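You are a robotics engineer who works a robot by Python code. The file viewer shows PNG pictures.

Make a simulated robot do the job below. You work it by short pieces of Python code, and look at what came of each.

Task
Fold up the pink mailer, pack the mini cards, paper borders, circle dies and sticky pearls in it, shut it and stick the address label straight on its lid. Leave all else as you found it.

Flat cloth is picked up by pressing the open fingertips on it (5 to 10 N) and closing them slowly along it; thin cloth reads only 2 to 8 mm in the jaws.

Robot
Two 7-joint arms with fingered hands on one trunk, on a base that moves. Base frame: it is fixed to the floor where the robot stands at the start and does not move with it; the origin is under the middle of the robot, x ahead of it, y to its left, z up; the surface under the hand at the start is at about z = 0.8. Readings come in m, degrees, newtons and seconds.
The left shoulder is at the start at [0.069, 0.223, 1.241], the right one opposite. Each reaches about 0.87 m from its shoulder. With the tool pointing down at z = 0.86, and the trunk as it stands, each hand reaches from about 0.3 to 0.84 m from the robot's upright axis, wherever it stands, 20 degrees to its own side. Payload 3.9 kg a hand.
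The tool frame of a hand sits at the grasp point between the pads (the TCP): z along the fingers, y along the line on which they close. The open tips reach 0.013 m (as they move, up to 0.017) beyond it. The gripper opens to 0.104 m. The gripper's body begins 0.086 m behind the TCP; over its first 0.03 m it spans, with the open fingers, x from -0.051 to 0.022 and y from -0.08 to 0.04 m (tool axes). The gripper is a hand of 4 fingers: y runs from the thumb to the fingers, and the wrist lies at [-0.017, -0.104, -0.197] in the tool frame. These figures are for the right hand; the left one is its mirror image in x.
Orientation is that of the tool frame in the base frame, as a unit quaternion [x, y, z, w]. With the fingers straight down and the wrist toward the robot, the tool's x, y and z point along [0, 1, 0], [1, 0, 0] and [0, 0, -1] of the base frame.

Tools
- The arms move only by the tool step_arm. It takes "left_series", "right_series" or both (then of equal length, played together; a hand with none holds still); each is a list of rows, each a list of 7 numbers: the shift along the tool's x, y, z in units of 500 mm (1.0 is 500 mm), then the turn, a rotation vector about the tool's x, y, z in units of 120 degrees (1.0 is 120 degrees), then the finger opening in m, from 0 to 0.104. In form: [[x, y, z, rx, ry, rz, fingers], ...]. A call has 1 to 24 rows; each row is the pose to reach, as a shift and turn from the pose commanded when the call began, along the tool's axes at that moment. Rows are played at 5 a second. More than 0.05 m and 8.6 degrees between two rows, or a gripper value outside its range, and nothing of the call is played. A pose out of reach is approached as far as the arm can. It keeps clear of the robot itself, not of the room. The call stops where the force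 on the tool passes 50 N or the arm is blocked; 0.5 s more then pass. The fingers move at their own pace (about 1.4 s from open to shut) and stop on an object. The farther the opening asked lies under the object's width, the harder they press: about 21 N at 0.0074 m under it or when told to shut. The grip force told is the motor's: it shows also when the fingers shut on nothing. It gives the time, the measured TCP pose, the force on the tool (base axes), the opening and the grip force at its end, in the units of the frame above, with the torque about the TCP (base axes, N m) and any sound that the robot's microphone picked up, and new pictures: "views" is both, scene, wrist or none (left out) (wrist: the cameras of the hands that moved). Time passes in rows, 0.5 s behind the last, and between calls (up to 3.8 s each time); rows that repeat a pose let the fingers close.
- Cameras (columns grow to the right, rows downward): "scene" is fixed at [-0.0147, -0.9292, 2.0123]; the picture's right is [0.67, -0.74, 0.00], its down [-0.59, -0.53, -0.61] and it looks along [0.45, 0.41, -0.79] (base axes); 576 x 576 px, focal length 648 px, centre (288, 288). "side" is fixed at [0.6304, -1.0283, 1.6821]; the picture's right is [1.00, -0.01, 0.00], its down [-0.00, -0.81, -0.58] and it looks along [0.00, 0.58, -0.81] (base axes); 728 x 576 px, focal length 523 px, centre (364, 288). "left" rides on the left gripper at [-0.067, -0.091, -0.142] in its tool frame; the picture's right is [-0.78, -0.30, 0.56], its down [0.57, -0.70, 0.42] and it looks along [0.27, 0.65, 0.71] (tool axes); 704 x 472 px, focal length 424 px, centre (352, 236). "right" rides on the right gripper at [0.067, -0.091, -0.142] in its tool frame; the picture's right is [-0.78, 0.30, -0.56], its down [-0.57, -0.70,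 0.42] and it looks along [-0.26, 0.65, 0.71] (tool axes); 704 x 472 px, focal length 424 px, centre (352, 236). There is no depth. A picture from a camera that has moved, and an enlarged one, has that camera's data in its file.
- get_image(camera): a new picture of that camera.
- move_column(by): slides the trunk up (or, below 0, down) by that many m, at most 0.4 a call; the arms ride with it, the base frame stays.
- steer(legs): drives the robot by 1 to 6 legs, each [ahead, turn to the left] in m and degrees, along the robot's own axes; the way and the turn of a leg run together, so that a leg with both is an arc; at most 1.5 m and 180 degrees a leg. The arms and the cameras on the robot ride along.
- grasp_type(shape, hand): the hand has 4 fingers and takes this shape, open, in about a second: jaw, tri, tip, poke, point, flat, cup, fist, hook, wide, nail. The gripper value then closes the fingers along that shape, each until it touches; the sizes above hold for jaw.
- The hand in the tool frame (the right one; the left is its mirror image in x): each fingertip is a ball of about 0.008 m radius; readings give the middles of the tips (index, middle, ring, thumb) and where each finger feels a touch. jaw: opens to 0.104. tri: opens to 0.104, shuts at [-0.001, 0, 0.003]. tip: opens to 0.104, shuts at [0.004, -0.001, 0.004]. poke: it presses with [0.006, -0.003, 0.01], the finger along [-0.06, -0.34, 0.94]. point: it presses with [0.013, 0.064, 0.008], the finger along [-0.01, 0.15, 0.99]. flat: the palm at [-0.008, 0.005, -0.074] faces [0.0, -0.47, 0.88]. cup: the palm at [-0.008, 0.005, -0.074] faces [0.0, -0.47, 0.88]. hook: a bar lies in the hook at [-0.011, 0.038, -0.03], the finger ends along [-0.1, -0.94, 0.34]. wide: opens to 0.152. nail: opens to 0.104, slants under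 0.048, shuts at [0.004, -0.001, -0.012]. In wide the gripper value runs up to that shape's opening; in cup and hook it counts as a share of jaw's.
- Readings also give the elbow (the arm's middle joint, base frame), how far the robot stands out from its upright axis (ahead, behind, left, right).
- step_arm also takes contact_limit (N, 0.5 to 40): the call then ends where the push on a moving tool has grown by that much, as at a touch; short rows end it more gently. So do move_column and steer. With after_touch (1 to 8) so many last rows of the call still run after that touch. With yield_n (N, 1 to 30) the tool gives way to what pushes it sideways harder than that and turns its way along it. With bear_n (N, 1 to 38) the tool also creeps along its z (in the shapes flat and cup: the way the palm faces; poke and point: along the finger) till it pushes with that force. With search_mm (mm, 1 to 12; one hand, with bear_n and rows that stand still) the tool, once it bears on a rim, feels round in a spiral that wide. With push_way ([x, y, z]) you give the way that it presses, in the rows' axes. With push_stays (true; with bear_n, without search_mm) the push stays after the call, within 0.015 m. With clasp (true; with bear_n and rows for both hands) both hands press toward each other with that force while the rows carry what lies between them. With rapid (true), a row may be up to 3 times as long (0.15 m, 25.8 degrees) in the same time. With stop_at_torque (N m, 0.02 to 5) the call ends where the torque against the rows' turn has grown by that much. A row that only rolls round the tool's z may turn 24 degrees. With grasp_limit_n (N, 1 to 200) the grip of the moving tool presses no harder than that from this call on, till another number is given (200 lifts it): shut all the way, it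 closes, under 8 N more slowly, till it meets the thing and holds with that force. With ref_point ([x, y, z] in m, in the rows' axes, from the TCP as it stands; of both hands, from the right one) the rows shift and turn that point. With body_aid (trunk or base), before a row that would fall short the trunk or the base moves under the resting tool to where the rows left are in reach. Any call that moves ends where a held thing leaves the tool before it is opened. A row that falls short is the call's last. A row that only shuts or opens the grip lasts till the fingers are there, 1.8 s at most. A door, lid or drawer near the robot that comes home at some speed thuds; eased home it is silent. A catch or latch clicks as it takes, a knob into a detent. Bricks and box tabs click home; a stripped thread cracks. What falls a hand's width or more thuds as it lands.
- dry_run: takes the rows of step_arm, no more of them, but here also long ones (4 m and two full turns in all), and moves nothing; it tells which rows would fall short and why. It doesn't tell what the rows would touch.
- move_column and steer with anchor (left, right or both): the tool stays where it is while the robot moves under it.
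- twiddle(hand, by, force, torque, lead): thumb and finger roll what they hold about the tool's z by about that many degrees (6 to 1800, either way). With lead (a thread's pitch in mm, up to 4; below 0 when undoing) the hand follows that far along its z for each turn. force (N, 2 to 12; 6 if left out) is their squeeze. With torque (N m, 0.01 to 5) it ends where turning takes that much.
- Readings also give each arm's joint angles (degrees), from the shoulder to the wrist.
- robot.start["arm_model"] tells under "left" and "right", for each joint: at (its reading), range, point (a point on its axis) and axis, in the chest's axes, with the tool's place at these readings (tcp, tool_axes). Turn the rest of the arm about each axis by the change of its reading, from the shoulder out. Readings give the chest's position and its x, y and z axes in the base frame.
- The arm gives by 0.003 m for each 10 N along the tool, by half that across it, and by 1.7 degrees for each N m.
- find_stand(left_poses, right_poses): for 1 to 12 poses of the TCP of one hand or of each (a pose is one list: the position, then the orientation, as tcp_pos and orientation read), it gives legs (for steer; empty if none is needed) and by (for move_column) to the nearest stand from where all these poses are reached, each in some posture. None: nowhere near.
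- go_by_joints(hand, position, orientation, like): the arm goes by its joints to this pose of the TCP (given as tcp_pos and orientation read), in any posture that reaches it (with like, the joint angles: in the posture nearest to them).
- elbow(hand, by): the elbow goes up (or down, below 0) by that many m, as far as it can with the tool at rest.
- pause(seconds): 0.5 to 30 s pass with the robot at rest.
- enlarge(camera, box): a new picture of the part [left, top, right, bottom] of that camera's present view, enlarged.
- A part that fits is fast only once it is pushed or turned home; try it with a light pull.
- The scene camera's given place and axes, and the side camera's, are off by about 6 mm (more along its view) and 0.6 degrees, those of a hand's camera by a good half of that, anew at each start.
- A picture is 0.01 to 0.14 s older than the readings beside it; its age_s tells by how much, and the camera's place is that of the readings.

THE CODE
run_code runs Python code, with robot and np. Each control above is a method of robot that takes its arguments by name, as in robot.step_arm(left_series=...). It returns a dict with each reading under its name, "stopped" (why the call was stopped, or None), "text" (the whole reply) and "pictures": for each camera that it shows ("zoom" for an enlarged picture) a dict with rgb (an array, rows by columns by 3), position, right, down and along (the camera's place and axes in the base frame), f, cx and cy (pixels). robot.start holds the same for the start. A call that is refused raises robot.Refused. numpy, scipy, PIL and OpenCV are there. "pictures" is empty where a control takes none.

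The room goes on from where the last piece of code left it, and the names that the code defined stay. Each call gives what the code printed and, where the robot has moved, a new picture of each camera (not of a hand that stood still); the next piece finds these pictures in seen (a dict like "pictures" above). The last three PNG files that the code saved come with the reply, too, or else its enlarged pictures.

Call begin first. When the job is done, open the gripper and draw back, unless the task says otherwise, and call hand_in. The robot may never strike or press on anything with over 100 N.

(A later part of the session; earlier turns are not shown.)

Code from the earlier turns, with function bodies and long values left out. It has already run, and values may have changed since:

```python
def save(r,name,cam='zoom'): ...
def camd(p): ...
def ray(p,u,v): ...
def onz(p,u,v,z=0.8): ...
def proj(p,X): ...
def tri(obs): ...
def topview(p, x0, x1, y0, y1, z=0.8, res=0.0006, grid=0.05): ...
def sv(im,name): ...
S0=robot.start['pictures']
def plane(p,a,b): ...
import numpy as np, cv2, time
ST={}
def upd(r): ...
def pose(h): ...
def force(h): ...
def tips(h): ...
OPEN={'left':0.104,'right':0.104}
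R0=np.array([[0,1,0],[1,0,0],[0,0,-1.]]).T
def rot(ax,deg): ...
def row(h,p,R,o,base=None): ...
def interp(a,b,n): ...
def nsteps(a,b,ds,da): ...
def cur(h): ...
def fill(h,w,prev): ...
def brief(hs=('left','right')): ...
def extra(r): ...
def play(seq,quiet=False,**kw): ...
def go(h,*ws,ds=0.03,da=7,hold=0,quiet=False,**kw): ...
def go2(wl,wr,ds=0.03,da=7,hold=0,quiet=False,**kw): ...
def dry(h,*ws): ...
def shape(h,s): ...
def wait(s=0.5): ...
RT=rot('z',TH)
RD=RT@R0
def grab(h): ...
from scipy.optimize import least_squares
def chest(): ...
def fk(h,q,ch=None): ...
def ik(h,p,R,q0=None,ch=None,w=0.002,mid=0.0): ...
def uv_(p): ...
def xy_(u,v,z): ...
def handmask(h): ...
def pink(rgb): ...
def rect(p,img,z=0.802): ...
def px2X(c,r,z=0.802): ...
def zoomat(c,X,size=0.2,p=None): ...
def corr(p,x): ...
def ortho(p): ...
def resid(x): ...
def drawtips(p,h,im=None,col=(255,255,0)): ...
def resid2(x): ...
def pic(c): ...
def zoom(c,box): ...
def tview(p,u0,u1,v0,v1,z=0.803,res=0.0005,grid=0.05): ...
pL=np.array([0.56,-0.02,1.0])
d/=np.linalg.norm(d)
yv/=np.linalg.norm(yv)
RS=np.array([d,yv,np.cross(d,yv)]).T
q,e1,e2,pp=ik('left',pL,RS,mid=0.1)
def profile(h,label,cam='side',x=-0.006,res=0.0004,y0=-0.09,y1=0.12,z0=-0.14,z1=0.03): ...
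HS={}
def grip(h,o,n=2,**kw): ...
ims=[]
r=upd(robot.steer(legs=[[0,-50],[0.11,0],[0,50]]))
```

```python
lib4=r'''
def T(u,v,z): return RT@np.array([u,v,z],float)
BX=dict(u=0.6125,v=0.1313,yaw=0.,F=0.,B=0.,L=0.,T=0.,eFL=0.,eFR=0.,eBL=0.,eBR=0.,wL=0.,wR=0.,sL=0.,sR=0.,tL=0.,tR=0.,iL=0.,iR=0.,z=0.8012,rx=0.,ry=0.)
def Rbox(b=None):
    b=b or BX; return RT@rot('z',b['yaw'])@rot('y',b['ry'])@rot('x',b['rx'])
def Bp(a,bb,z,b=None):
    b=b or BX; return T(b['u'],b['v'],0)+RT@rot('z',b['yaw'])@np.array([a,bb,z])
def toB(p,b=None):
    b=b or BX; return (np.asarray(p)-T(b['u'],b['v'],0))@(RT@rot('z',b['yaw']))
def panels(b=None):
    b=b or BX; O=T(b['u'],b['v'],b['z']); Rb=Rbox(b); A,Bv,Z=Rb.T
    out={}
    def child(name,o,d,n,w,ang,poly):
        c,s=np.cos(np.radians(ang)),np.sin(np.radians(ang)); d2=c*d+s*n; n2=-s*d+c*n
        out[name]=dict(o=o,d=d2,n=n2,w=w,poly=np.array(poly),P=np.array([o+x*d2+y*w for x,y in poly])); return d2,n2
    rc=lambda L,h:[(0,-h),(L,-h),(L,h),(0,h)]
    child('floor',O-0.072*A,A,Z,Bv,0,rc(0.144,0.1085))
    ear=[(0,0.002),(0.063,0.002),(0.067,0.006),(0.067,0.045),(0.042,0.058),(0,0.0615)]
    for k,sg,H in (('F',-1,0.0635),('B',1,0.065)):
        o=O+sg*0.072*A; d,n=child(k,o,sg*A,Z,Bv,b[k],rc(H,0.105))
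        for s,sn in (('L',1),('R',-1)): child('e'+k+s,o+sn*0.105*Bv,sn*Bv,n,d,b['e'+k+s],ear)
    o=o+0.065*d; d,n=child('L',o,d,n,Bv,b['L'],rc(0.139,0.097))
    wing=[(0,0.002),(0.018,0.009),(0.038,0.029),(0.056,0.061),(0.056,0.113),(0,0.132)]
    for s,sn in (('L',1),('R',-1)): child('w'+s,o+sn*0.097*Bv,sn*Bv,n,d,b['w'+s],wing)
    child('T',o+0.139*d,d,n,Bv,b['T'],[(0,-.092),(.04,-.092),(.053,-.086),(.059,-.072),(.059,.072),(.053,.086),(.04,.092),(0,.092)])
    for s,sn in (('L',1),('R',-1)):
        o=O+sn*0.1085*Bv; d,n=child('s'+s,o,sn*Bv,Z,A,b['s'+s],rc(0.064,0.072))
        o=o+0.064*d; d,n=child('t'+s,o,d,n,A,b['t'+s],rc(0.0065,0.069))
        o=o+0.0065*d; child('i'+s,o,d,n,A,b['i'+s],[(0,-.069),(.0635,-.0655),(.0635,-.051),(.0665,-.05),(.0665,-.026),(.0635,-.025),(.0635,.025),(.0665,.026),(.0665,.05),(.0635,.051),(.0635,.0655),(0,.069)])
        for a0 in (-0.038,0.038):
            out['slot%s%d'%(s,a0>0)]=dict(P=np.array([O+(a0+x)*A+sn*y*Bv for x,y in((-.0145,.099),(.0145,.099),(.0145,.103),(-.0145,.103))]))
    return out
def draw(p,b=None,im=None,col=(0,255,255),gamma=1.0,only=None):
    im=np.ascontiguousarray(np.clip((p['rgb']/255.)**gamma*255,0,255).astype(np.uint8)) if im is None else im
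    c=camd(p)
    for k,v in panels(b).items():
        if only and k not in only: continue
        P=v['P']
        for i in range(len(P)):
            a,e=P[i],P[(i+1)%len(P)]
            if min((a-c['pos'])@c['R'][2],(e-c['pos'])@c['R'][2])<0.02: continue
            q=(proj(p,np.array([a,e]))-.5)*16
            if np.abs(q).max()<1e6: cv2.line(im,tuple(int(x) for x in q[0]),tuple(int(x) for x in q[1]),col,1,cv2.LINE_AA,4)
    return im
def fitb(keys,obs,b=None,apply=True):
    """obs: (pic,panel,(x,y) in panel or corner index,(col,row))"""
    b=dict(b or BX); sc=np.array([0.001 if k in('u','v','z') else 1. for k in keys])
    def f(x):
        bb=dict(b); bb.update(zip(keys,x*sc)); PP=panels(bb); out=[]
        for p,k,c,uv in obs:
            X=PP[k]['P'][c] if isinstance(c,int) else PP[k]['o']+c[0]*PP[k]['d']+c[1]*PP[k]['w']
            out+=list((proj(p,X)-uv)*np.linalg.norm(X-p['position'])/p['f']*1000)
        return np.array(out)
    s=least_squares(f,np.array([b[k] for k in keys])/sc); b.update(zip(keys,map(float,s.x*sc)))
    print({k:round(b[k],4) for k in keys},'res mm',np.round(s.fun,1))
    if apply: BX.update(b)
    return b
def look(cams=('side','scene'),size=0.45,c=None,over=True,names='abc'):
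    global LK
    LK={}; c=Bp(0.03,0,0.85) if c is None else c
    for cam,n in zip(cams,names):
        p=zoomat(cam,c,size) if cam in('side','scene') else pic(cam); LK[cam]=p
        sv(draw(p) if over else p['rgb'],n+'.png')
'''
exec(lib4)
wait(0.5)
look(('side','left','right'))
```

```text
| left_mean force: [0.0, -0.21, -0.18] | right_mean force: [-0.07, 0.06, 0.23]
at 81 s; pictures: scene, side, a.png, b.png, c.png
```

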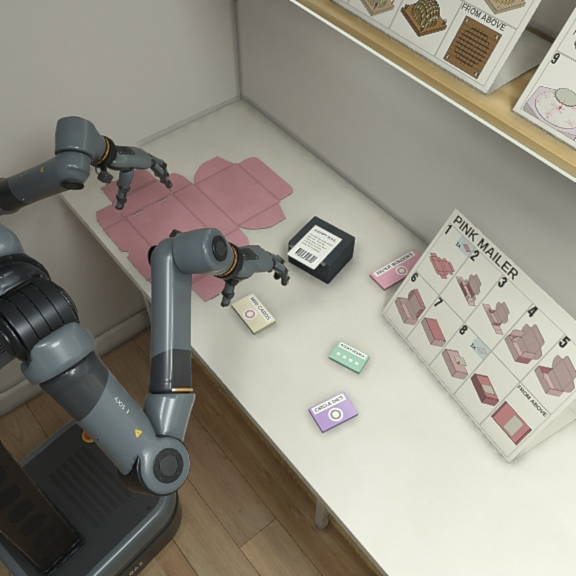

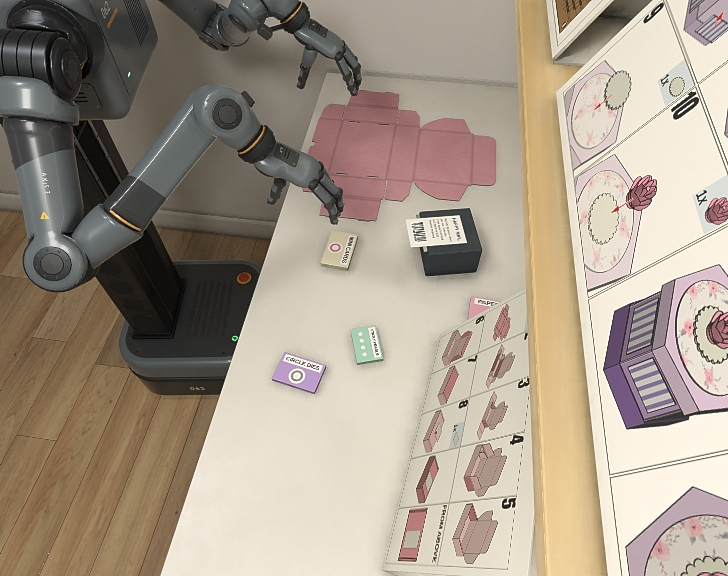

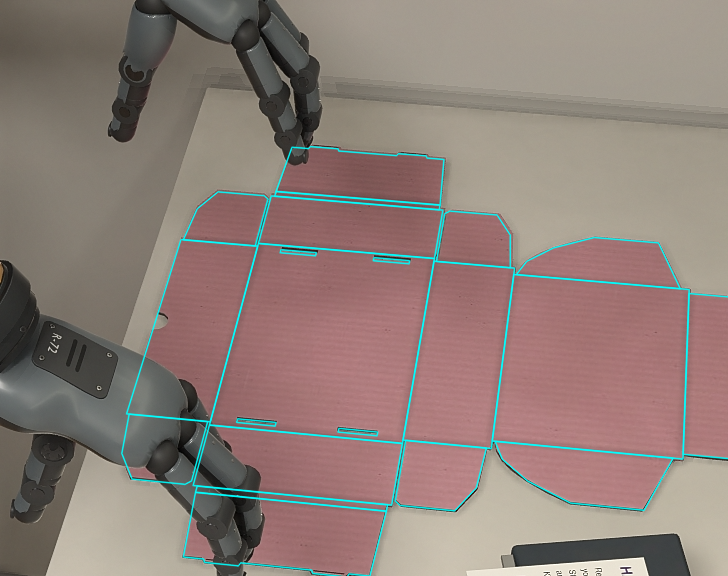

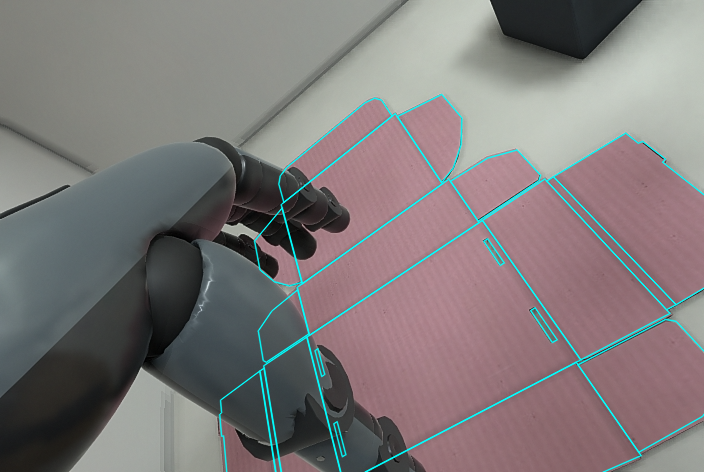

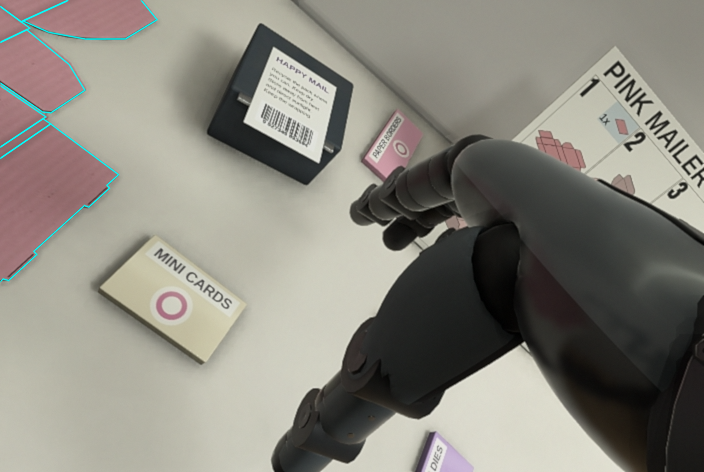

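```python
lib5=r'''
# left-hand chains (x,y,z): thumb mcp,ip,tip ; index pip,dip,tip ; middle ; ring
CM=[(.011,.032,-.029),(.011,.004,-.030),(.011,-.004,-.046)]; CR=[(.032,.024,-.035),(.031,-.002,-.038),(.030,-.007,-.054)]
def _t(a,b,c,x=0.): return [(-.005,)+a,(x-.002,)+b,(x,)+c]
def _f(x0,x1,a,b,c): return [((x0+x1)/2,)+a,(x1,)+b,(x1,)+c]
HT={'jaw':{0.104:[_t((-.043,-.051),(-.054,-.019),(-.060,.0005)),_f(-.011,-.0124,(.045,-.036),(.054,-.012),(.059,.003)),_f(.011,.011,(.064,-.041),(.066,-.012),(.060,.0035)),_f(.033,.0355,(.048,-.038),(.056,-.015),(.060,0))],
 0.05:[_t((-.0436,-.051),(-.041,-.017),(-.033,.003)),_f(-.011,-.010,(.043,-.036),(.040,-.010),(.0334,.004)),_f(.011,.0117,(.055,-.035),(.047,-.009),(.0335,.004)),_f(.033,.0324,(.044,-.038),(.040,-.013),(.033,0))],
 0.0:[_t((-.027,-.048),(-.014,-.017),(-.007,.002)),_f(-.011,-.0073,(.022,-.034),(.014,-.010),(.007,.004)),_f(.011,.0118,(.035,-.030),(.020,-.007),(.007,.0035)),_f(.033,.030,(.024,-.036),(.015,-.013),(.007,.001))]},
'nail':{0.104:[_t((-.046,-.053),(-.056,-.020),(-.060,.0005)),_f(-.011,-.011,(.045,-.037),(.054,-.012),(.058,.003)),CM,CR],
 0.06:[_t((-.047,-.052),(-.055,-.019),(-.039,-.006)),_f(-.011,-.010,(.054,-.041),(.048,-.016),(.037,-.004)),CM,CR],
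 0.045:[_t((-.046,-.052),(-.052,-.019),(-.031,-.012)),_f(-.011,-.0105,(.055,-.042),(.044,-.018),(.029,-.012)),CM,CR],
 0.02:[_t((-.046,-.052),(-.040,-.018),(-.019,-.014)),_f(-.011,-.009,(.047,-.038),(.032,-.016),(.017,-.012)),CM,CR],
 0.0:[_t((-.040,-.05),(-.028,-.018),(-.007,-.014)),_f(-.011,-.008,(.037,-.034),(.021,-.015),(.006,-.0126)),CM,CR]},
'tip':{0.104:[_t((-.046,-.053),(-.056,-.020),(-.060,.0005)),_f(-.011,-.011,(.045,-.037),(.054,-.012),(.058,.003)),CM,CR],
 0.04:[_t((-.042,-.051),(-.037,-.017),(-.029,.003)),_f(-.011,-.009,(.040,-.035),(.035,-.010),(.0276,.004)),CM,CR],
 0.0:[_t((-.027,-.048),(-.014,-.017),(-.007,.002)),_f(-.011,-.0073,(.022,-.034),(.014,-.010),(.007,.004)),CM,CR]},
'poke':{0.:[[(-.008,-.044,-.051),(-.008,-.020,-.026),(-.0076,-.004,-.040)],_f(-.011,-.007,(.015,-.036),(.007,-.011),(.0014,.0037)),CM,CR]},
'point':{0.:[[(-.015,-.016,-.053),(-.018,.010,-.029),(-.0187,.030,-.026)],_f(-.011,-.0127,(.054,-.041),(.062,-.017),(.062,0)),CM,CR]},
'flat':{0.:[[(-.03,.012,-.075),(-.038,.04,-.057),(-.041,.056,-.047)],_f(-.011,-.016,(.064,-.050),(.081,-.031),(.092,-.020)),_f(.011,.011,(.074,-.052),(.095,-.032),(.105,-.0185)),_f(.033,.039,(.066,-.053),(.085,-.034),(.097,-.022))]},
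'hook':{0.:[[(-.035,.005,-.072),(-.045,.031,-.052),(-.05,.048,-.041)],_f(-.011,-.010,(.06,-.046),(.049,-.022),(.0336,-.016)),_f(.011,.011,(.065,-.043),(.053,-.017),(.038,-.010)),_f(.033,.033,(.06,-.046),(.048,-.021),(.032,-.0146))]}}
HT['tri']={o:v[:3]+[CR] for o,v in HT['jaw'].items()}
def chains(h,sh,o):
    tb=HT[sh]; ks=sorted(tb); A=np.array([tb[k] for k in ks],float)
    if len(ks)==1: c=A[0].copy()
    else:
        o=np.clip(o,ks[0],ks[-1]); i=min(np.searchsorted(ks,o,'right')-1,len(ks)-2); t=(o-ks[i])/(ks[i+1]-ks[i]); c=A[i]*(1-t)+A[i+1]*t
    if h=='right': c[...,0]*=-1
    return c
def tipof(h,sh,o,f='index'): return chains(h,sh,o)[['thumb','index','middle','ring'].index(f),2]
def spheres(h,sh,o):
    c=chains('left',sh,o); base=[(-.008,-.029,-.099),(-.011,.031,-.080),(.011,.034,-.078),(.033,.031,-.080)]
    S=[];N=[]
    def cap(a,b,r0,r1,n,nm):
        for t in np.linspace(0,1,n): S.append(list(np.array(a)*(1-t)+np.array(b)*t)+[r0*(1-t)+r1*t]); N.append(nm)
    for i,nm in enumerate(('thumb','index','middle','ring')):
        cap(base[i],c[i,0],.014 if i==0 else .010,.012 if i==0 else .009,7,nm+'1'); cap(c[i,0],c[i,1],.0095 if i==0 else .009,.009 if i==0 else .0085,5,nm+'2')
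        cap(c[i,1],c[i,2],.0085,.008,4,nm+'3'); N[-1]=nm+'T'
    for x in(-.008,.011,.030): cap((x,-.05,-.115),(x,.022,-.085),.019,.014,7,'palm')
    cap((.015,-.075,-.131),(.017,-.104,-.153),.034,.038,3,'wrist'); cap((.017,-.104,-.153),(.017,-.104,-.197),.04,.05,3,'wrist')
    cap((-.067,-.091,-.142),(-.05,-.10,-.15),.02,.015,2,'cam')
    S=np.array(S)
    if h=='right': S[:,0]*=-1
    return S,N
def world(h,sh,w):
    S,N=spheres(h,sh,w[2]); return w[0]+S[:,:3]@w[1].T,S[:,3],N
def pdist(X,pn):
    q=X-pn['o']; xy=np.stack([q@pn['d'],q@pn['w']],1); z=q@pn['n']; P=pn['poly']; Q=np.roll(P,-1,0); E=Q-P
    t=np.clip(((xy[:,None]-P)*E).sum(-1)/(E*E).sum(-1),0,1); d=np.linalg.norm(xy[:,None]-(P+t[...,None]*E),axis=-1).min(1)
    cr=((P[:,1]>xy[:,1:])!=(Q[:,1]>xy[:,1:]))&(xy[:,:1]<P[:,0]+E[:,0]*(xy[:,1:]-P[:,1])/(E[:,1]+1e-12))
    d[cr.sum(1)%2==1]=0
    return np.hypot(d,z)-0.0012
def clear(h,sh,w,b=None,other=None,lim=0.006,skip=()):
    X,r,N=world(h,sh,w); out={}
    def add(k,d):
        i=np.argmin(d)
        if d[i]<lim: out[k]=(N[i],round(float(d[i])*1000,1))
    for k,pn in panels(b).items():
        if 'poly' in pn and k not in skip: add(k,pdist(X,pn)-r)
    U=X@RT
    add('table',np.hypot(np.maximum(U[:,2]-0.8,0),np.maximum(0.458-U[:,0],0))-r); add('WALL',0.447-U[:,1]-r-0.02)
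    q=(X-DISP[0])@DISP[1]; add('DISP',np.linalg.norm(np.maximum(np.abs(q)-DISP[2],0),axis=1)-r-0.005)
    if other is not None:
        X2,r2,N2=world(*other); D=np.linalg.norm(X[:,None]-X2,axis=-1)-r[:,None]-r2; i,j=np.unravel_index(D.argmin(),D.shape)
        if D[i,j]<0.025: out['HAND']=(N[i],N2[j],round(float(D[i,j])*1000,1))
    return out
def Rh(yaw=0,pitch=0,roll=0,b=None):
    """yaw: about up, from box forward; pitch>0 fingers swing forward; roll>0 fingers swing to the hand's left"""
    return RT@rot('z',(b or BX)['yaw']+yaw)@rot('x',roll)@rot('y',-pitch)@R0
def at(X,R,t,o): return (np.asarray(X)-R@np.asarray(t),R,o)
def sketch(items,b=None,name='s.png',c=None,span=0.36,views=((0,2),(1,2),(1,0))):
    ims=[]; c=np.array([0,0,0.9]) if c is None else np.array(c); n=480
    for i,j in views:
        im=np.full((n,n,3),255,np.uint8); sx=-1 if i==1 else 1
        f=lambda X:(lambda q:np.stack([n/2+sx*(q[...,i]-c[i])/span*n,n/2-(q[...,j]-c[j])/span*n],-1))(toB(X,b))
        for k,pn in panels(b).items(): cv2.polylines(im,[f(pn['P']).astype(np.int32)],True,(220,60,120),1,cv2.LINE_AA)
        for (h,sh,w) in items:
            X,r,N=world(h,sh,w)
            for q,rr in zip(f(X),r): cv2.circle(im,(int(q[0]),int(q[1])),int(rr/span*n),(0,120,0) if h=='left' else (0,0,200),1,cv2.LINE_AA)
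        ims.append(im)
    im=np.hstack(ims)
    if name: sv(im,name)
    return im
def now(h): return (h,ST[h+'_shape'],cur(h))
def touch(h):
    t=ST.get(h+'_touch'); return t
'''
exec(lib5)
_upd0=upd
def upd(r):
    for h in('left','right'): ST.pop(h+'_touch',None)
    return _upd0(r)
# dispenser corners by triangulation
zd=zoom('side',[395,195,505,285]); zr=pic('right'); 
print([uv_(tri([(zd,*a),(zr,*b)])[0]) for a,b in [((168,107),(229,100)),((492,84),(263,24)),((571,353),(354,87)),((230,380),(333,160))]])
print('label',[ (uv_(tri([(zd,*a),(zr,*b)])[0]),tri([(zd,*a),(zr,*b)])[1][0]) for a,b in [((80,156),(244,126)),((426,130),(277,47)),((473,306),(341,81)),((114,334),(321,163))]])
sv(zoom('right',[180,0,400,200])['rgb'],'a.png')
```

```text
[array([ 0.7699, -0.1401,  0.8679]), array([ 0.8774, -0.1158,  0.8749]), array([ 0.9044, -0.2282,  0.8732]), array([ 0.7984, -0.2497,  0.8642])]
label [(array([ 0.745 , -0.1678,  0.8746]), 0.0015931647512456635), (array([ 0.8564, -0.1426,  0.8786]), 0.0002341990131840508), (array([ 0.8751, -0.2152,  0.8824]), 0.0036323790635067574), (array([ 0.7639, -0.2418,  0.8773]), 0.0002208781006631948)]
at 81 s; pictures: a.png
```

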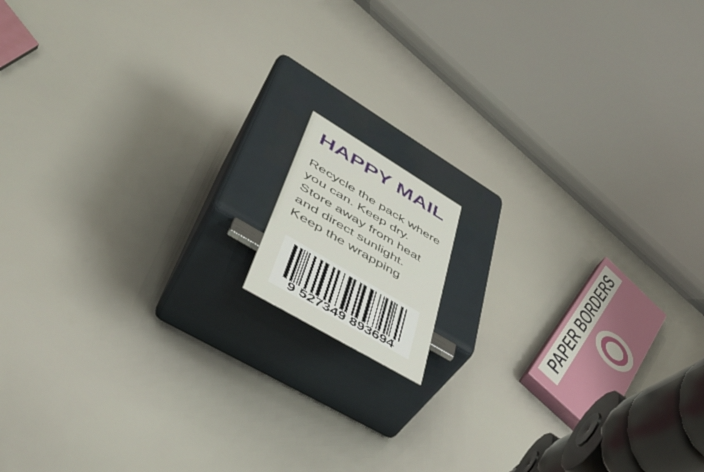

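```python
DISP=(T(0.828,-0.186,0.84),RT@rot('z',13),np.array([0.07,0.06,0.04]))
RL=Rh(-35,0,0)
wL=(Bp(0.03,0.06,0.8024+0.011),RL,0.06)
Rr=Rh(0,15,0)
wR=at(Bp(-0.1355-0.012,-0.045,0.8+0.009),Rr,tipof('right','nail',0.05,'thumb'),0.05)
print(clear('left','jaw',wL,other=('right','nail',wR))); print(clear('right','nail',wR))
sketch([('left','jaw',wL),('right','nail',wR)],span=0.5)
for h,w in(('left',wL),('right',wR)):
    q,e1,e2,pp=ik(h,w[0],w[1],mid=0.1); print(q,e1,e2,uv_(pp[3]))
    dry(h,w)
```

```text
{'floor': ('middleT', -0.9), 'B': ('middleT', -0.0), 'table': ('middleT', 1.5)}
{'F': ('thumbT', 5.1), 'table': ('thumbT', 1.0)}
[ 19.9648  33.3644 -28.4064  93.2334  47.7577 -58.3959 -14.9419] 1.0271673201747832e-05 0.0023608308956808255 [0.2196 0.3211 1.0165]
dry left every row is in reach
left fingertips at the last pose, as now bent (base frame): [[0.698, 0.048, 0.811], [0.715, 0.064, 0.81], [0.731, 0.081, 0.813], [0.619, 0.138, 0.813]]
[ 11.9715   5.1828 -69.7935  90.1366 -39.1742 -82.859   85.7023] 1.1335976125676537e-05 0.0023735874852303194 [ 0.2552 -0.2616  0.9576]
dry right every row is in reach
right fingertips at the last pose, as now bent (base frame): [[0.565, 0.017, 0.82], [0.563, -0.006, 0.819], [0.558, -0.029, 0.822], [0.449, 0.022, 0.791]]
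at 81 s; pictures: scene, side, s.png
```

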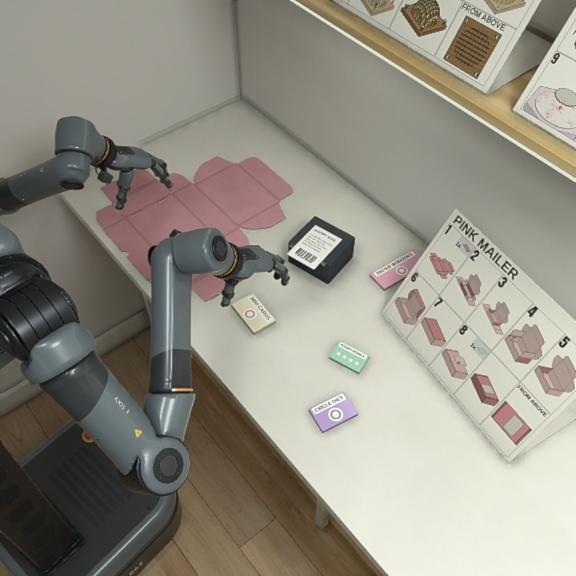

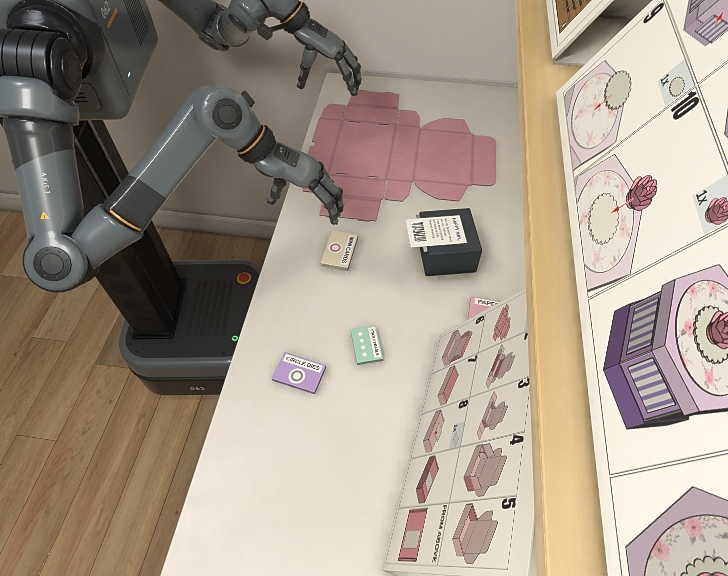

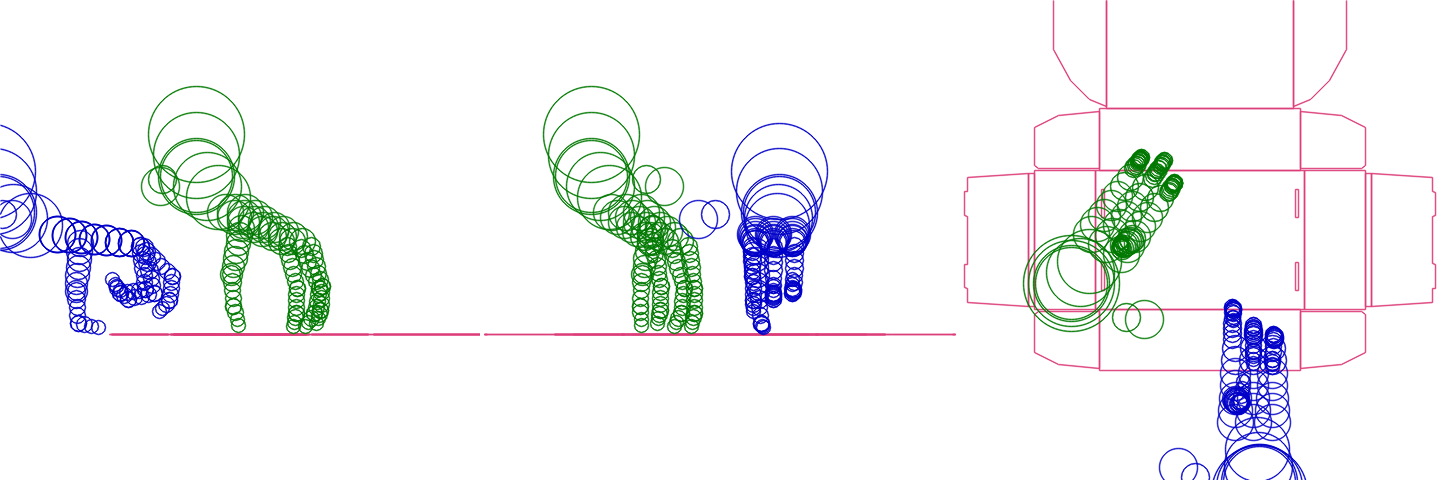

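```python
up=np.array([0,0,1.])
def settle(h,w,n=2,tol=0.0007):
    for i in range(n):
        if np.linalg.norm(pose(h)[0]-w[0])<tol: break
        go(h,w,hold=1,quiet=True)
def press(h,N,n=6,way=None,stay=True,**kw):
    p,R=pose(h); way=-up if way is None else np.asarray(way,float)
    r=upd(robot.step_arm(**{h+'_series':[[0,0,0,0,0,0,OPEN[h]]]*n},bear_n=N,push_way=list(R.T@way),push_stays=stay,**kw)); extra(r); brief([h]); return r
def down(h,d=0.02,lim=2,ds=0.002,way=None):
    p,R=pose(h); way=-up if way is None else np.asarray(way,float)
    return go(h,(p+way*d,R),ds=ds,contact_limit=lim)
RL=Rh(-35,-1,0)
go('left',(wL[0]+up*0.08,RL,0.06),(wL[0]+up*0.012,RL,0.06)); settle('left',(wL[0]+up*0.012,RL,0.06))
down('left'); press('left',10); print(toB(tips('left')))
shape('right','nail')
Rr=Rh(0,6,0); tt=tipof('right','nail',0.045,'thumb')
wR=at(Bp(-0.1355-0.012,-0.045,0.8+0.009),Rr,tt,0.045)
go('right',(wR[0]+up*0.1,Rr,0.045),(wR[0]+up*0.012,Rr,0.045),hold=2); settle('right',(wR[0]+up*0.012,Rr,0.045))
print(toB(tips('right')),ST['right_fingertips']); brief()
```

```text
| left joints allow a turn about the tool's z of: [90.0, -180.0]
left p [0.6642 0.0958 0.8258] F [0.0, -0.8, -0.2] T [0.01, 0.04, -0.04] op 0.0607 gf 0.1 elb [0.2706, 0.2941, 1.0273]
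   | left_touch: [-, [0.0104, 0.0363, 0.0136], -, -] | left joints allow a turn about the tool's z of: [90.0, -180.0] | stopped in row 7 (left hand): the force on the tool changed by as much as was asked; the commanded pose now lies on the row's line, as far along as the tool got
left p [0.6633 0.0965 0.8164] F [0.3, -0.3, 0.4] T [-0.05, -0.04, -0.02] op 0.0608 gf 0.1 elb [0.2692, 0.2929, 1.025]
   | left_mean force: [-0.46, 0.01, 7.74] | left_still pressing with: 10 | left_touch: [[-0.0148, 0.0405, 0.0122], [0.0095, 0.0356, 0.0124], -, -] | right_mean force: [-0.18, -0.05, -0.14] | left joints allow a turn about the tool's z of: [90.0, -170.0]
left p [0.6637 0.0974 0.8158] F [-1.3, 0.6, 9.6] T [-0.21, -0.24, -0.02] op 0.0585 gf 0.0 elb [0.2695, 0.2922, 1.0209]
[[ 0.0544  0.0321  0.8122]
 [ 0.0673  0.0488  0.8117]
 [ 0.0802  0.0665  0.8159]
 [-0.0008  0.083   0.8125]]
   | left_still pressing with: 10 | left_touch: [[-0.0151, 0.0399, 0.0127], [0.0092, 0.0373, 0.0126], -, -]
   | left_mean force: [-0.63, -0.21, 9.43] | left_still pressing with: 10 | left_touch: [[-0.015, 0.0411, 0.0132], [0.0101, 0.0356, 0.0128], -, [-0.0045, -0.0428, 0.0136]] | right_mean force: [-0.15, 0.33, -0.33] | right joints allow a turn about the tool's z of: [20.0, -190.0]
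right p [0.506 0.014 0.816] F [0.0, 0.4, -0.2] T [0.01, -0.01, -0.01] op 0.044 gf 0.0 elb [0.2503, -0.3047, 0.9692]
[[-0.0878 -0.0337  0.829 ]
 [-0.1237 -0.0546  0.8592]
 [-0.1272 -0.0735  0.8668]
 [-0.1475 -0.0436  0.8236]] [[0.0099, 0.029, -0.0125], [-0.011, -0.0037, -0.0462], [-0.0299, -0.0065, -0.054], [0.0003, -0.031, -0.0132]]
left p [0.6638 0.0974 0.8158] F [-1.7, -0.3, 9.2] T [-0.2, -0.26, -0.01] op 0.0596 gf 0.1 elb [0.2695, 0.2922, 1.0209]
right p [0.5046 0.0144 0.8136] F [-0.3, -0.1, -0.6] T [-0.01, -0.01, 0.02] op 0.044 gf 0.0 elb [0.2502, -0.2989, 0.9671]
at 95 s; pictures: scene, right, left, side
```

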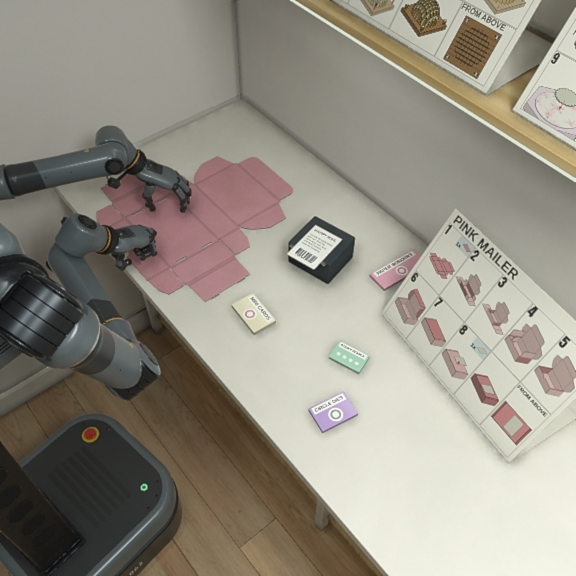

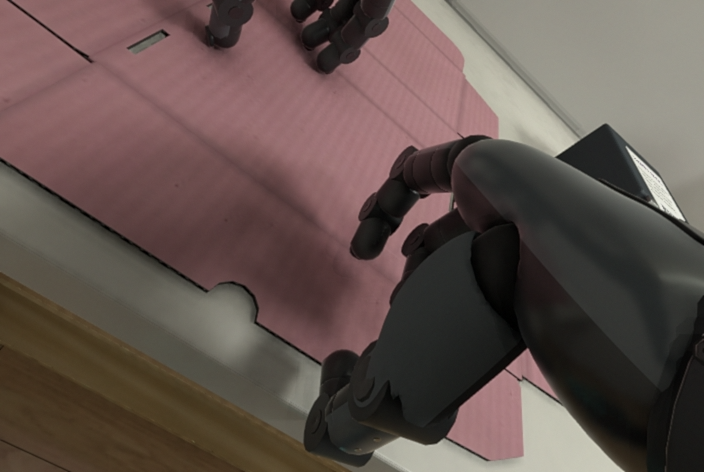

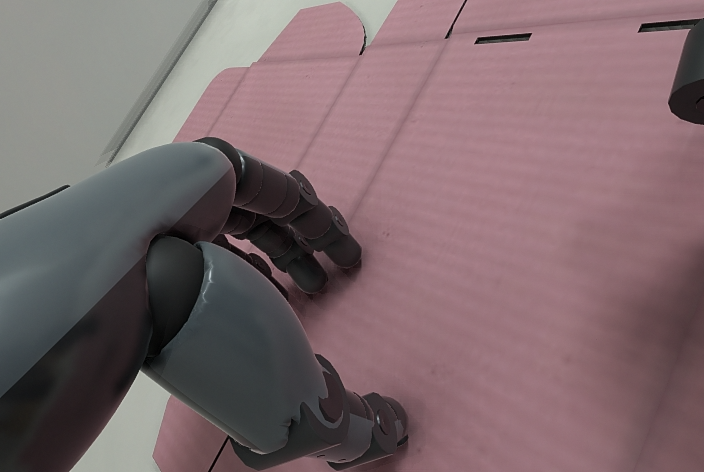

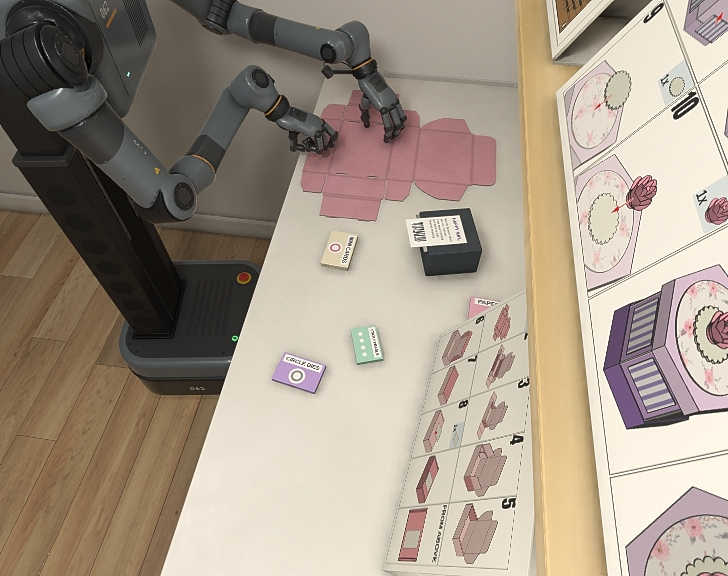

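```python
def extra(r):
    skip=('clock','left_tcp','right_tcp','left_ori','right_ori','left_contact','right_contact','left_wrist','right_wrist','left_open','right_open','left_grip','right_grip','left_shape','right_shape','left_fingertips','right_fingertips','left_joint','right_joint','left_elbow','right_elbow','trunk travel','robot x','stands out','chest ','left joints','right joints','left_still','right_still')
    t=[l[:170] for l in r['text'].split('\n') if l.strip() and not l.startswith(skip) and not(l.startswith(HOLD+'_touch'))]
    if t: print('   |',' | '.join(t))
HOLD='left'
down('right',0.02,2); print(toB(tips('right'))[3])
press('right',3,n=4,stay=False); print(toB(tips('right'))[3])
fw=Rbox()[:,0]
def slide(h,d,n=3,N=3):
    p,R=pose(h); rows=[list(R.T@(np.asarray(d)*(i+1)/n)/0.5)+[0,0,0,OPEN[h]] for i in range(n)]; rows+=[rows[-1]]*2
    r=upd(robot.step_arm(**{h+'_series':rows},bear_n=N,push_way=list(R.T@-up))); extra(r); return r
for i in range(3):
    slide('right',fw*0.003); print(toB(tips('right'))[3],force('right')@Rbox())
sv(zoom('right',[200,250,460,460])['rgb'],'a.png')
```

```text
| stopped in row 9 (right hand): the force on the tool changed by as much as was asked; the commanded pose now lies on the row's line, as far along as the tool got
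right p [0.5039 0.0121 0.7996] F [0.3, 0.1, 0.1] T [-0.02, 0.01, 0.04] op 0.044 gf 0.1 elb [0.2512, -0.3081, 0.9691]
[-0.1479 -0.046   0.8096]
   | left_mean force: [-1.73, 0.68, 9.66] | right_mean force: [-0.59, -0.59, 2.38] | right_touch: [-, -, -, [0.003, -0.0344, -0.0047]]
right p [0.5038 0.0125 0.7991] F [-0.5, 0.4, 2.7] T [0.0, 0.07, -0.03] op 0.0443 gf 0.1 elb [0.2512, -0.3081, 0.9691]
[-0.148  -0.0455  0.8091]
   | left_mean force: [-1.28, 0.53, 9.43] | right_mean force: [-1.4, -0.35, 3.14] | right_touch: [-, -, -, [0.0027, -0.0332, -0.0039]]
[-0.1454 -0.0441  0.8078] [0.2533 0.3404 0.6   ]
   | left_mean force: [-1.01, 0.56, 9.73] | right_mean force: [-2.26, 0.65, 2.01] | right_touch: [-, -, -, [-0.0001, -0.0318, -0.0051]]
[-0.143  -0.0457  0.8075] [-1.7255  0.0499  2.4   ]
   | left_mean force: [-0.29, 1.05, 9.57] | right_mean force: [-4.08, -0.28, 2.71] | right_touch: [-, -, -, [-0.0009, -0.029, -0.0046]]
[-0.141  -0.047   0.8081] [-4.1818 -1.1191  2.    ]
at 103 s; pictures: scene, right, side, a.png
```

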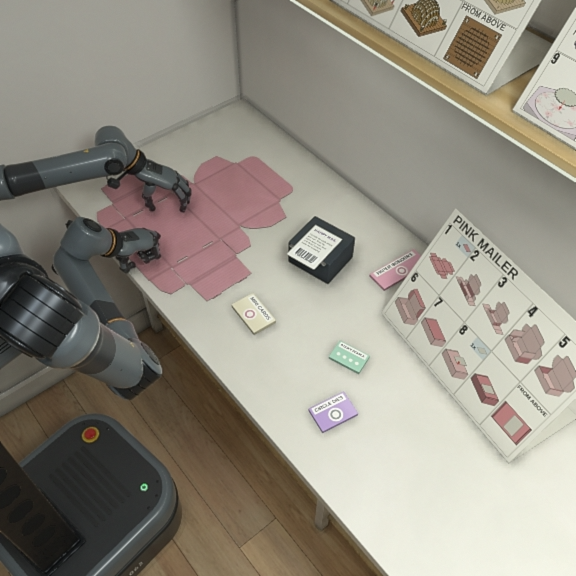

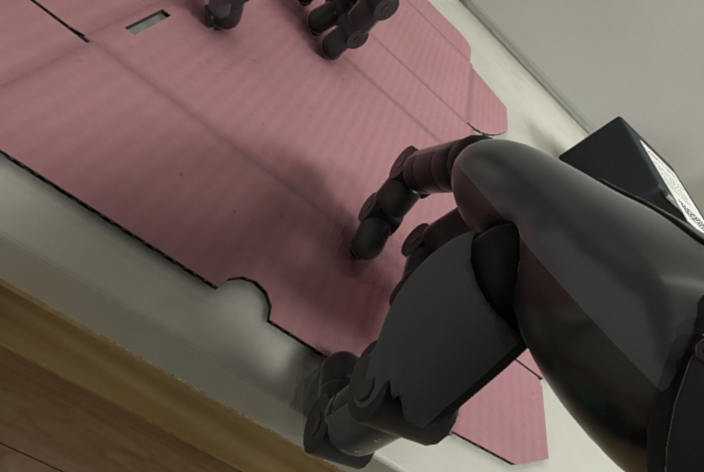

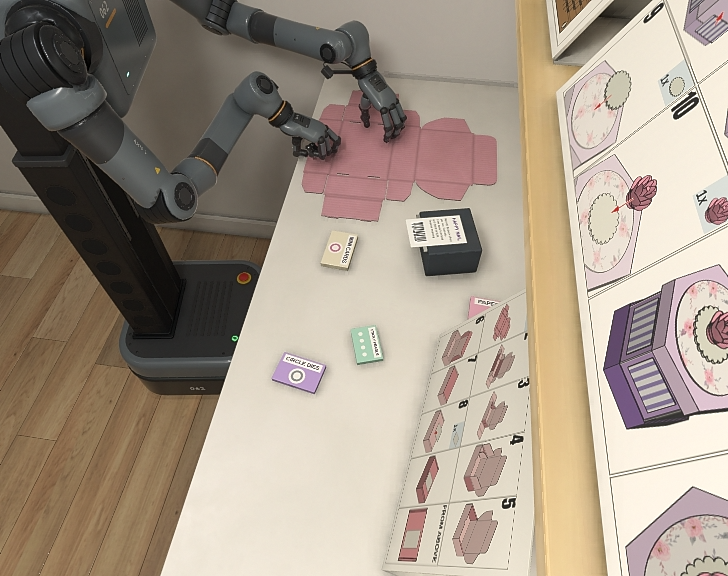

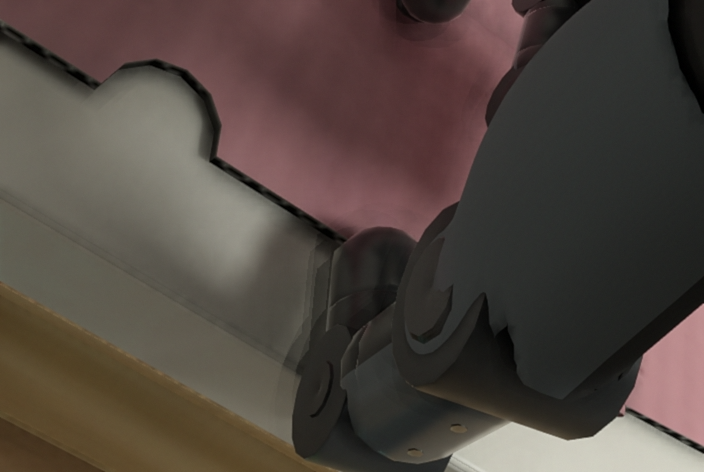

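```python
p,R=pose('right')
r=go('right',(p+fw*0.0015+up*0.004,R),(p+fw*0.0025+up*0.009,R),(p+fw*0.004+up*0.014,R),ds=0.002,hold=3)
print(toB(tips('right'))[3])
sv(zoom('right',[100,200,460,470])['rgb'],'a.png'); sv(draw(zoomat('side',Bp(0,0,0.8),0.4)),'b.png')
```

```text
| left_mean force: [1.67, 0.1, 10.14] | right_mean force: [-0.15, -0.08, 0.09]
right p [0.518  0.0099 0.8116] F [0.9, 0.2, -0.3] T [-0.01, -0.03, 0.01] op 0.0443 gf 0.1 elb [0.2531, -0.3019, 0.9689]
[-0.1329 -0.0459  0.8216]
at 106 s; pictures: scene, right, side, a.png, b.png
```

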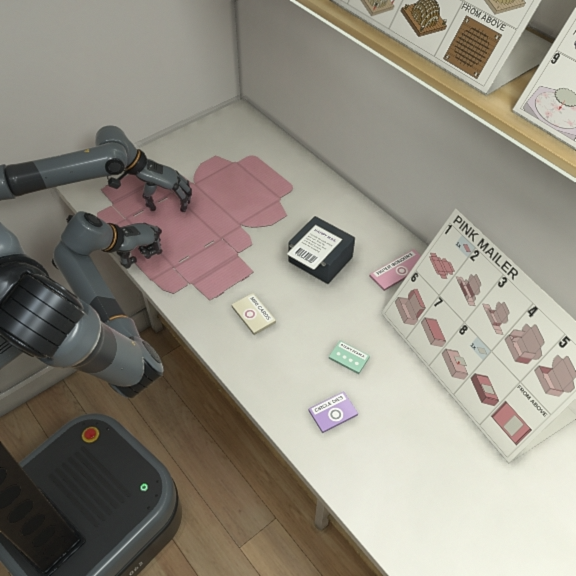

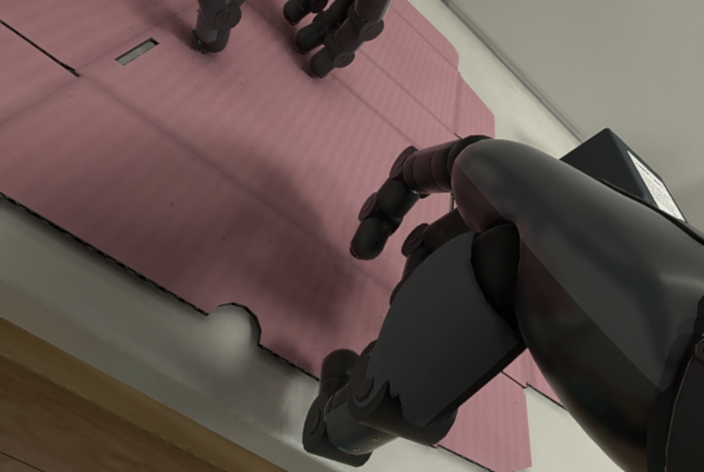

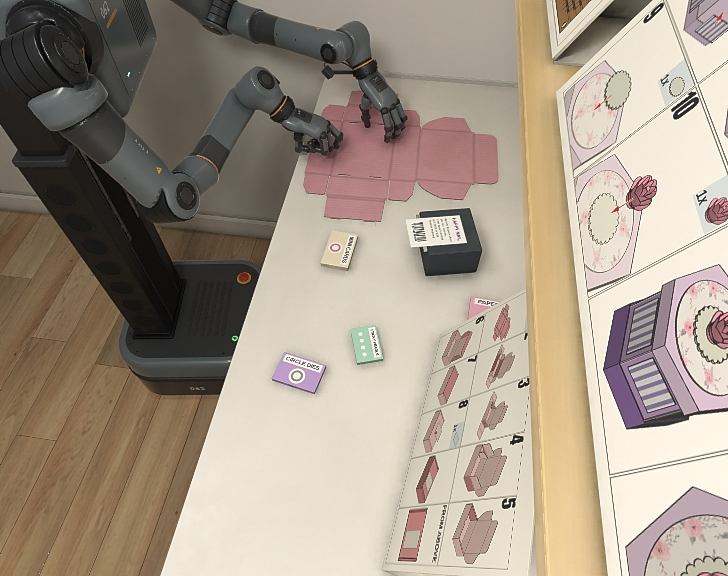

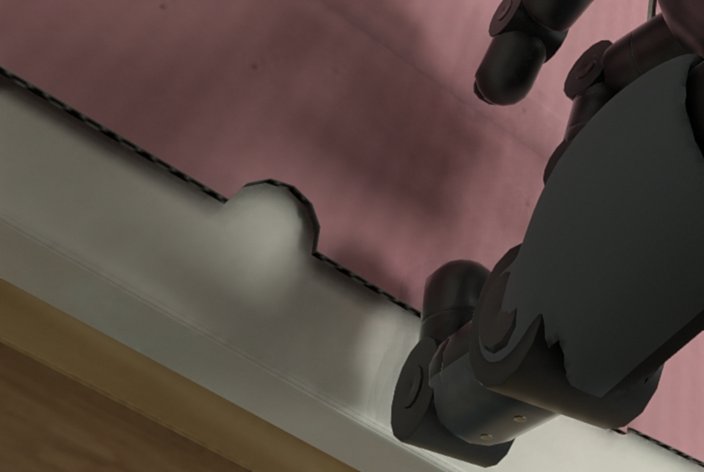

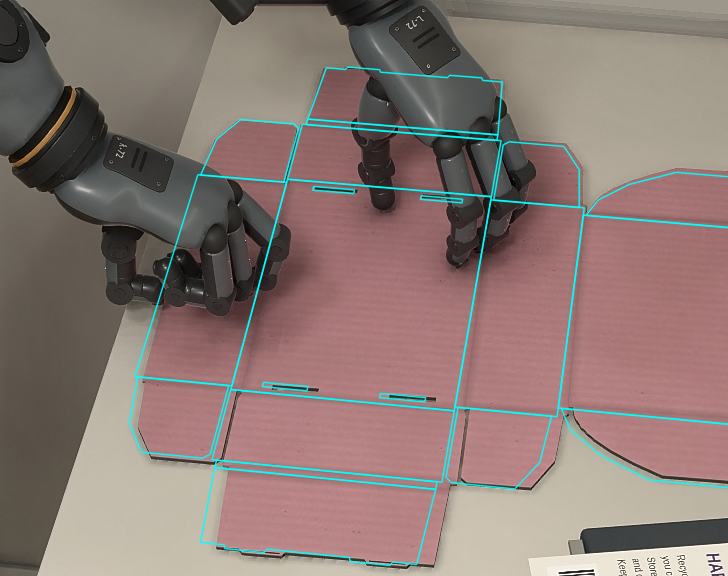

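```python
p,R=pose('right'); go('right',(p+up*0.05-fw*0.03,R),(T(0.46,-0.10,0.92),Rh(0,10,0)),quiet=True)
p,R=pose('left'); go('left',(p+up*0.05,R),quiet=True); shape('left','tip'); grip('left',0.104,3)
# automatic planar fit of the blank from the side camera
def pinkfit(keys,pics,b=None,use=None,apply=True,show=True,maxd=0.008):
    """fit silhouette edges (pink against non-pink) of chosen panels"""
    b=dict(b or BX); sc=np.array([0.001 if k in('u','v','z') else 1. for k in keys])
    PK=[pink(p['rgb']) for p in pics]; LUM=[p['rgb'].astype(np.float32).mean(-1) for p in pics]
    def samples(bb):
        out=[];nn=[]
        for k,v in panels(bb).items():
            if 'poly' not in v or (use and k not in use): continue
            P=v['P']; c=P.mean(0)
            for i in range(len(P)):
                a,e=P[i],P[(i+1)%len(P)]; L=np.linalg.norm(v['poly'][i]-v['poly'][(i+1)%len(P)])
                if L<0.015: continue
                for t in np.linspace(.15,.85,max(2,int(L/0.01))):
                    out.append(a+(e-a)*t+v['n']*0.0012*(v['n'][2]>0.9)); nn.append((e-a)/L)
        return np.array(out),np.array(nn)
    x=np.array([b[k] for k in keys])/sc
    from scipy.ndimage import map_coordinates as mc
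    for md in (maxd,maxd*.6,0.003):
        bb=dict(b); bb.update(zip(keys,x*sc)); X,E=samples(bb); M=[]
        for p,pk,lum in zip(pics,PK,LUM):
            q=proj(p,X); t=proj(p,X+E*1e-3)-q; t/=np.linalg.norm(t,axis=1)[:,None]+1e-9; n=np.stack([-t[:,1],t[:,0]],1)
            s=p['f']/np.linalg.norm(X-p['position'],axis=1); ds=np.linspace(-md-0.004,md+0.004,61)
            G=q[:,None]+n[:,None]*(ds[None,:,None]*s[:,None,None]); V=mc(pk,[G[...,1]-.5,G[...,0]-.5],order=1,cval=-1); Lm=mc(lum,[G[...,1]-.5,G[...,0]-.5],order=1)
            idx=[];tg=[]
            for i in range(len(X)):
                v=V[i]
                if v.min()<-0.01: continue
                cr=np.where((v[:-1]>.5)!=(v[1:]>.5))[0]
                if len(cr)!=1 or abs(ds[cr[0]])>md: continue
                j=cr[0]; oth=Lm[i,-1] if v[0]>.5 else Lm[i,0]; ins=Lm[i,0] if v[0]>.5 else Lm[i,-1]
                if oth<ins*0.85: continue
                f=(.5-v[j])/(v[j+1]-v[j]); idx.append(i); tg.append(G[i,j]*(1-f)+G[i,j+1]*f)
            if idx: M.append((p,np.array(idx),np.array(tg),n[idx],s[idx]))
        x0=x.copy()
        def f(x):
            bb=dict(b); bb.update(zip(keys,x*sc)); X,_=samples(bb)
            return np.concatenate([((proj(p,X[i])-tg)*n).sum(1)/s*1000 for p,i,tg,n,s in M]+[(x-x0)*0.02])
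        r=least_squares(f,x,loss='cauchy',f_scale=1.0); x=r.x
    b.update(zip(keys,map(float,x*sc)))
    if show: print({k:round(b[k],4) for k in keys},'n',len(r.fun),'med',np.round(np.median(np.abs(r.fun)),2))
    if apply: BX.update(b)
    return b
z=zoomat('side',Bp(0.08,0,0.8),0.5); pinkfit(['u','v','yaw'],[z],maxd=0.012); sv(draw(z),'a.png')
```

```text
{'u': 0.6163, 'v': 0.13, 'yaw': 1.4619} n 143 med 0.42
at 111 s; pictures: scene, right, left, side, a.png
```

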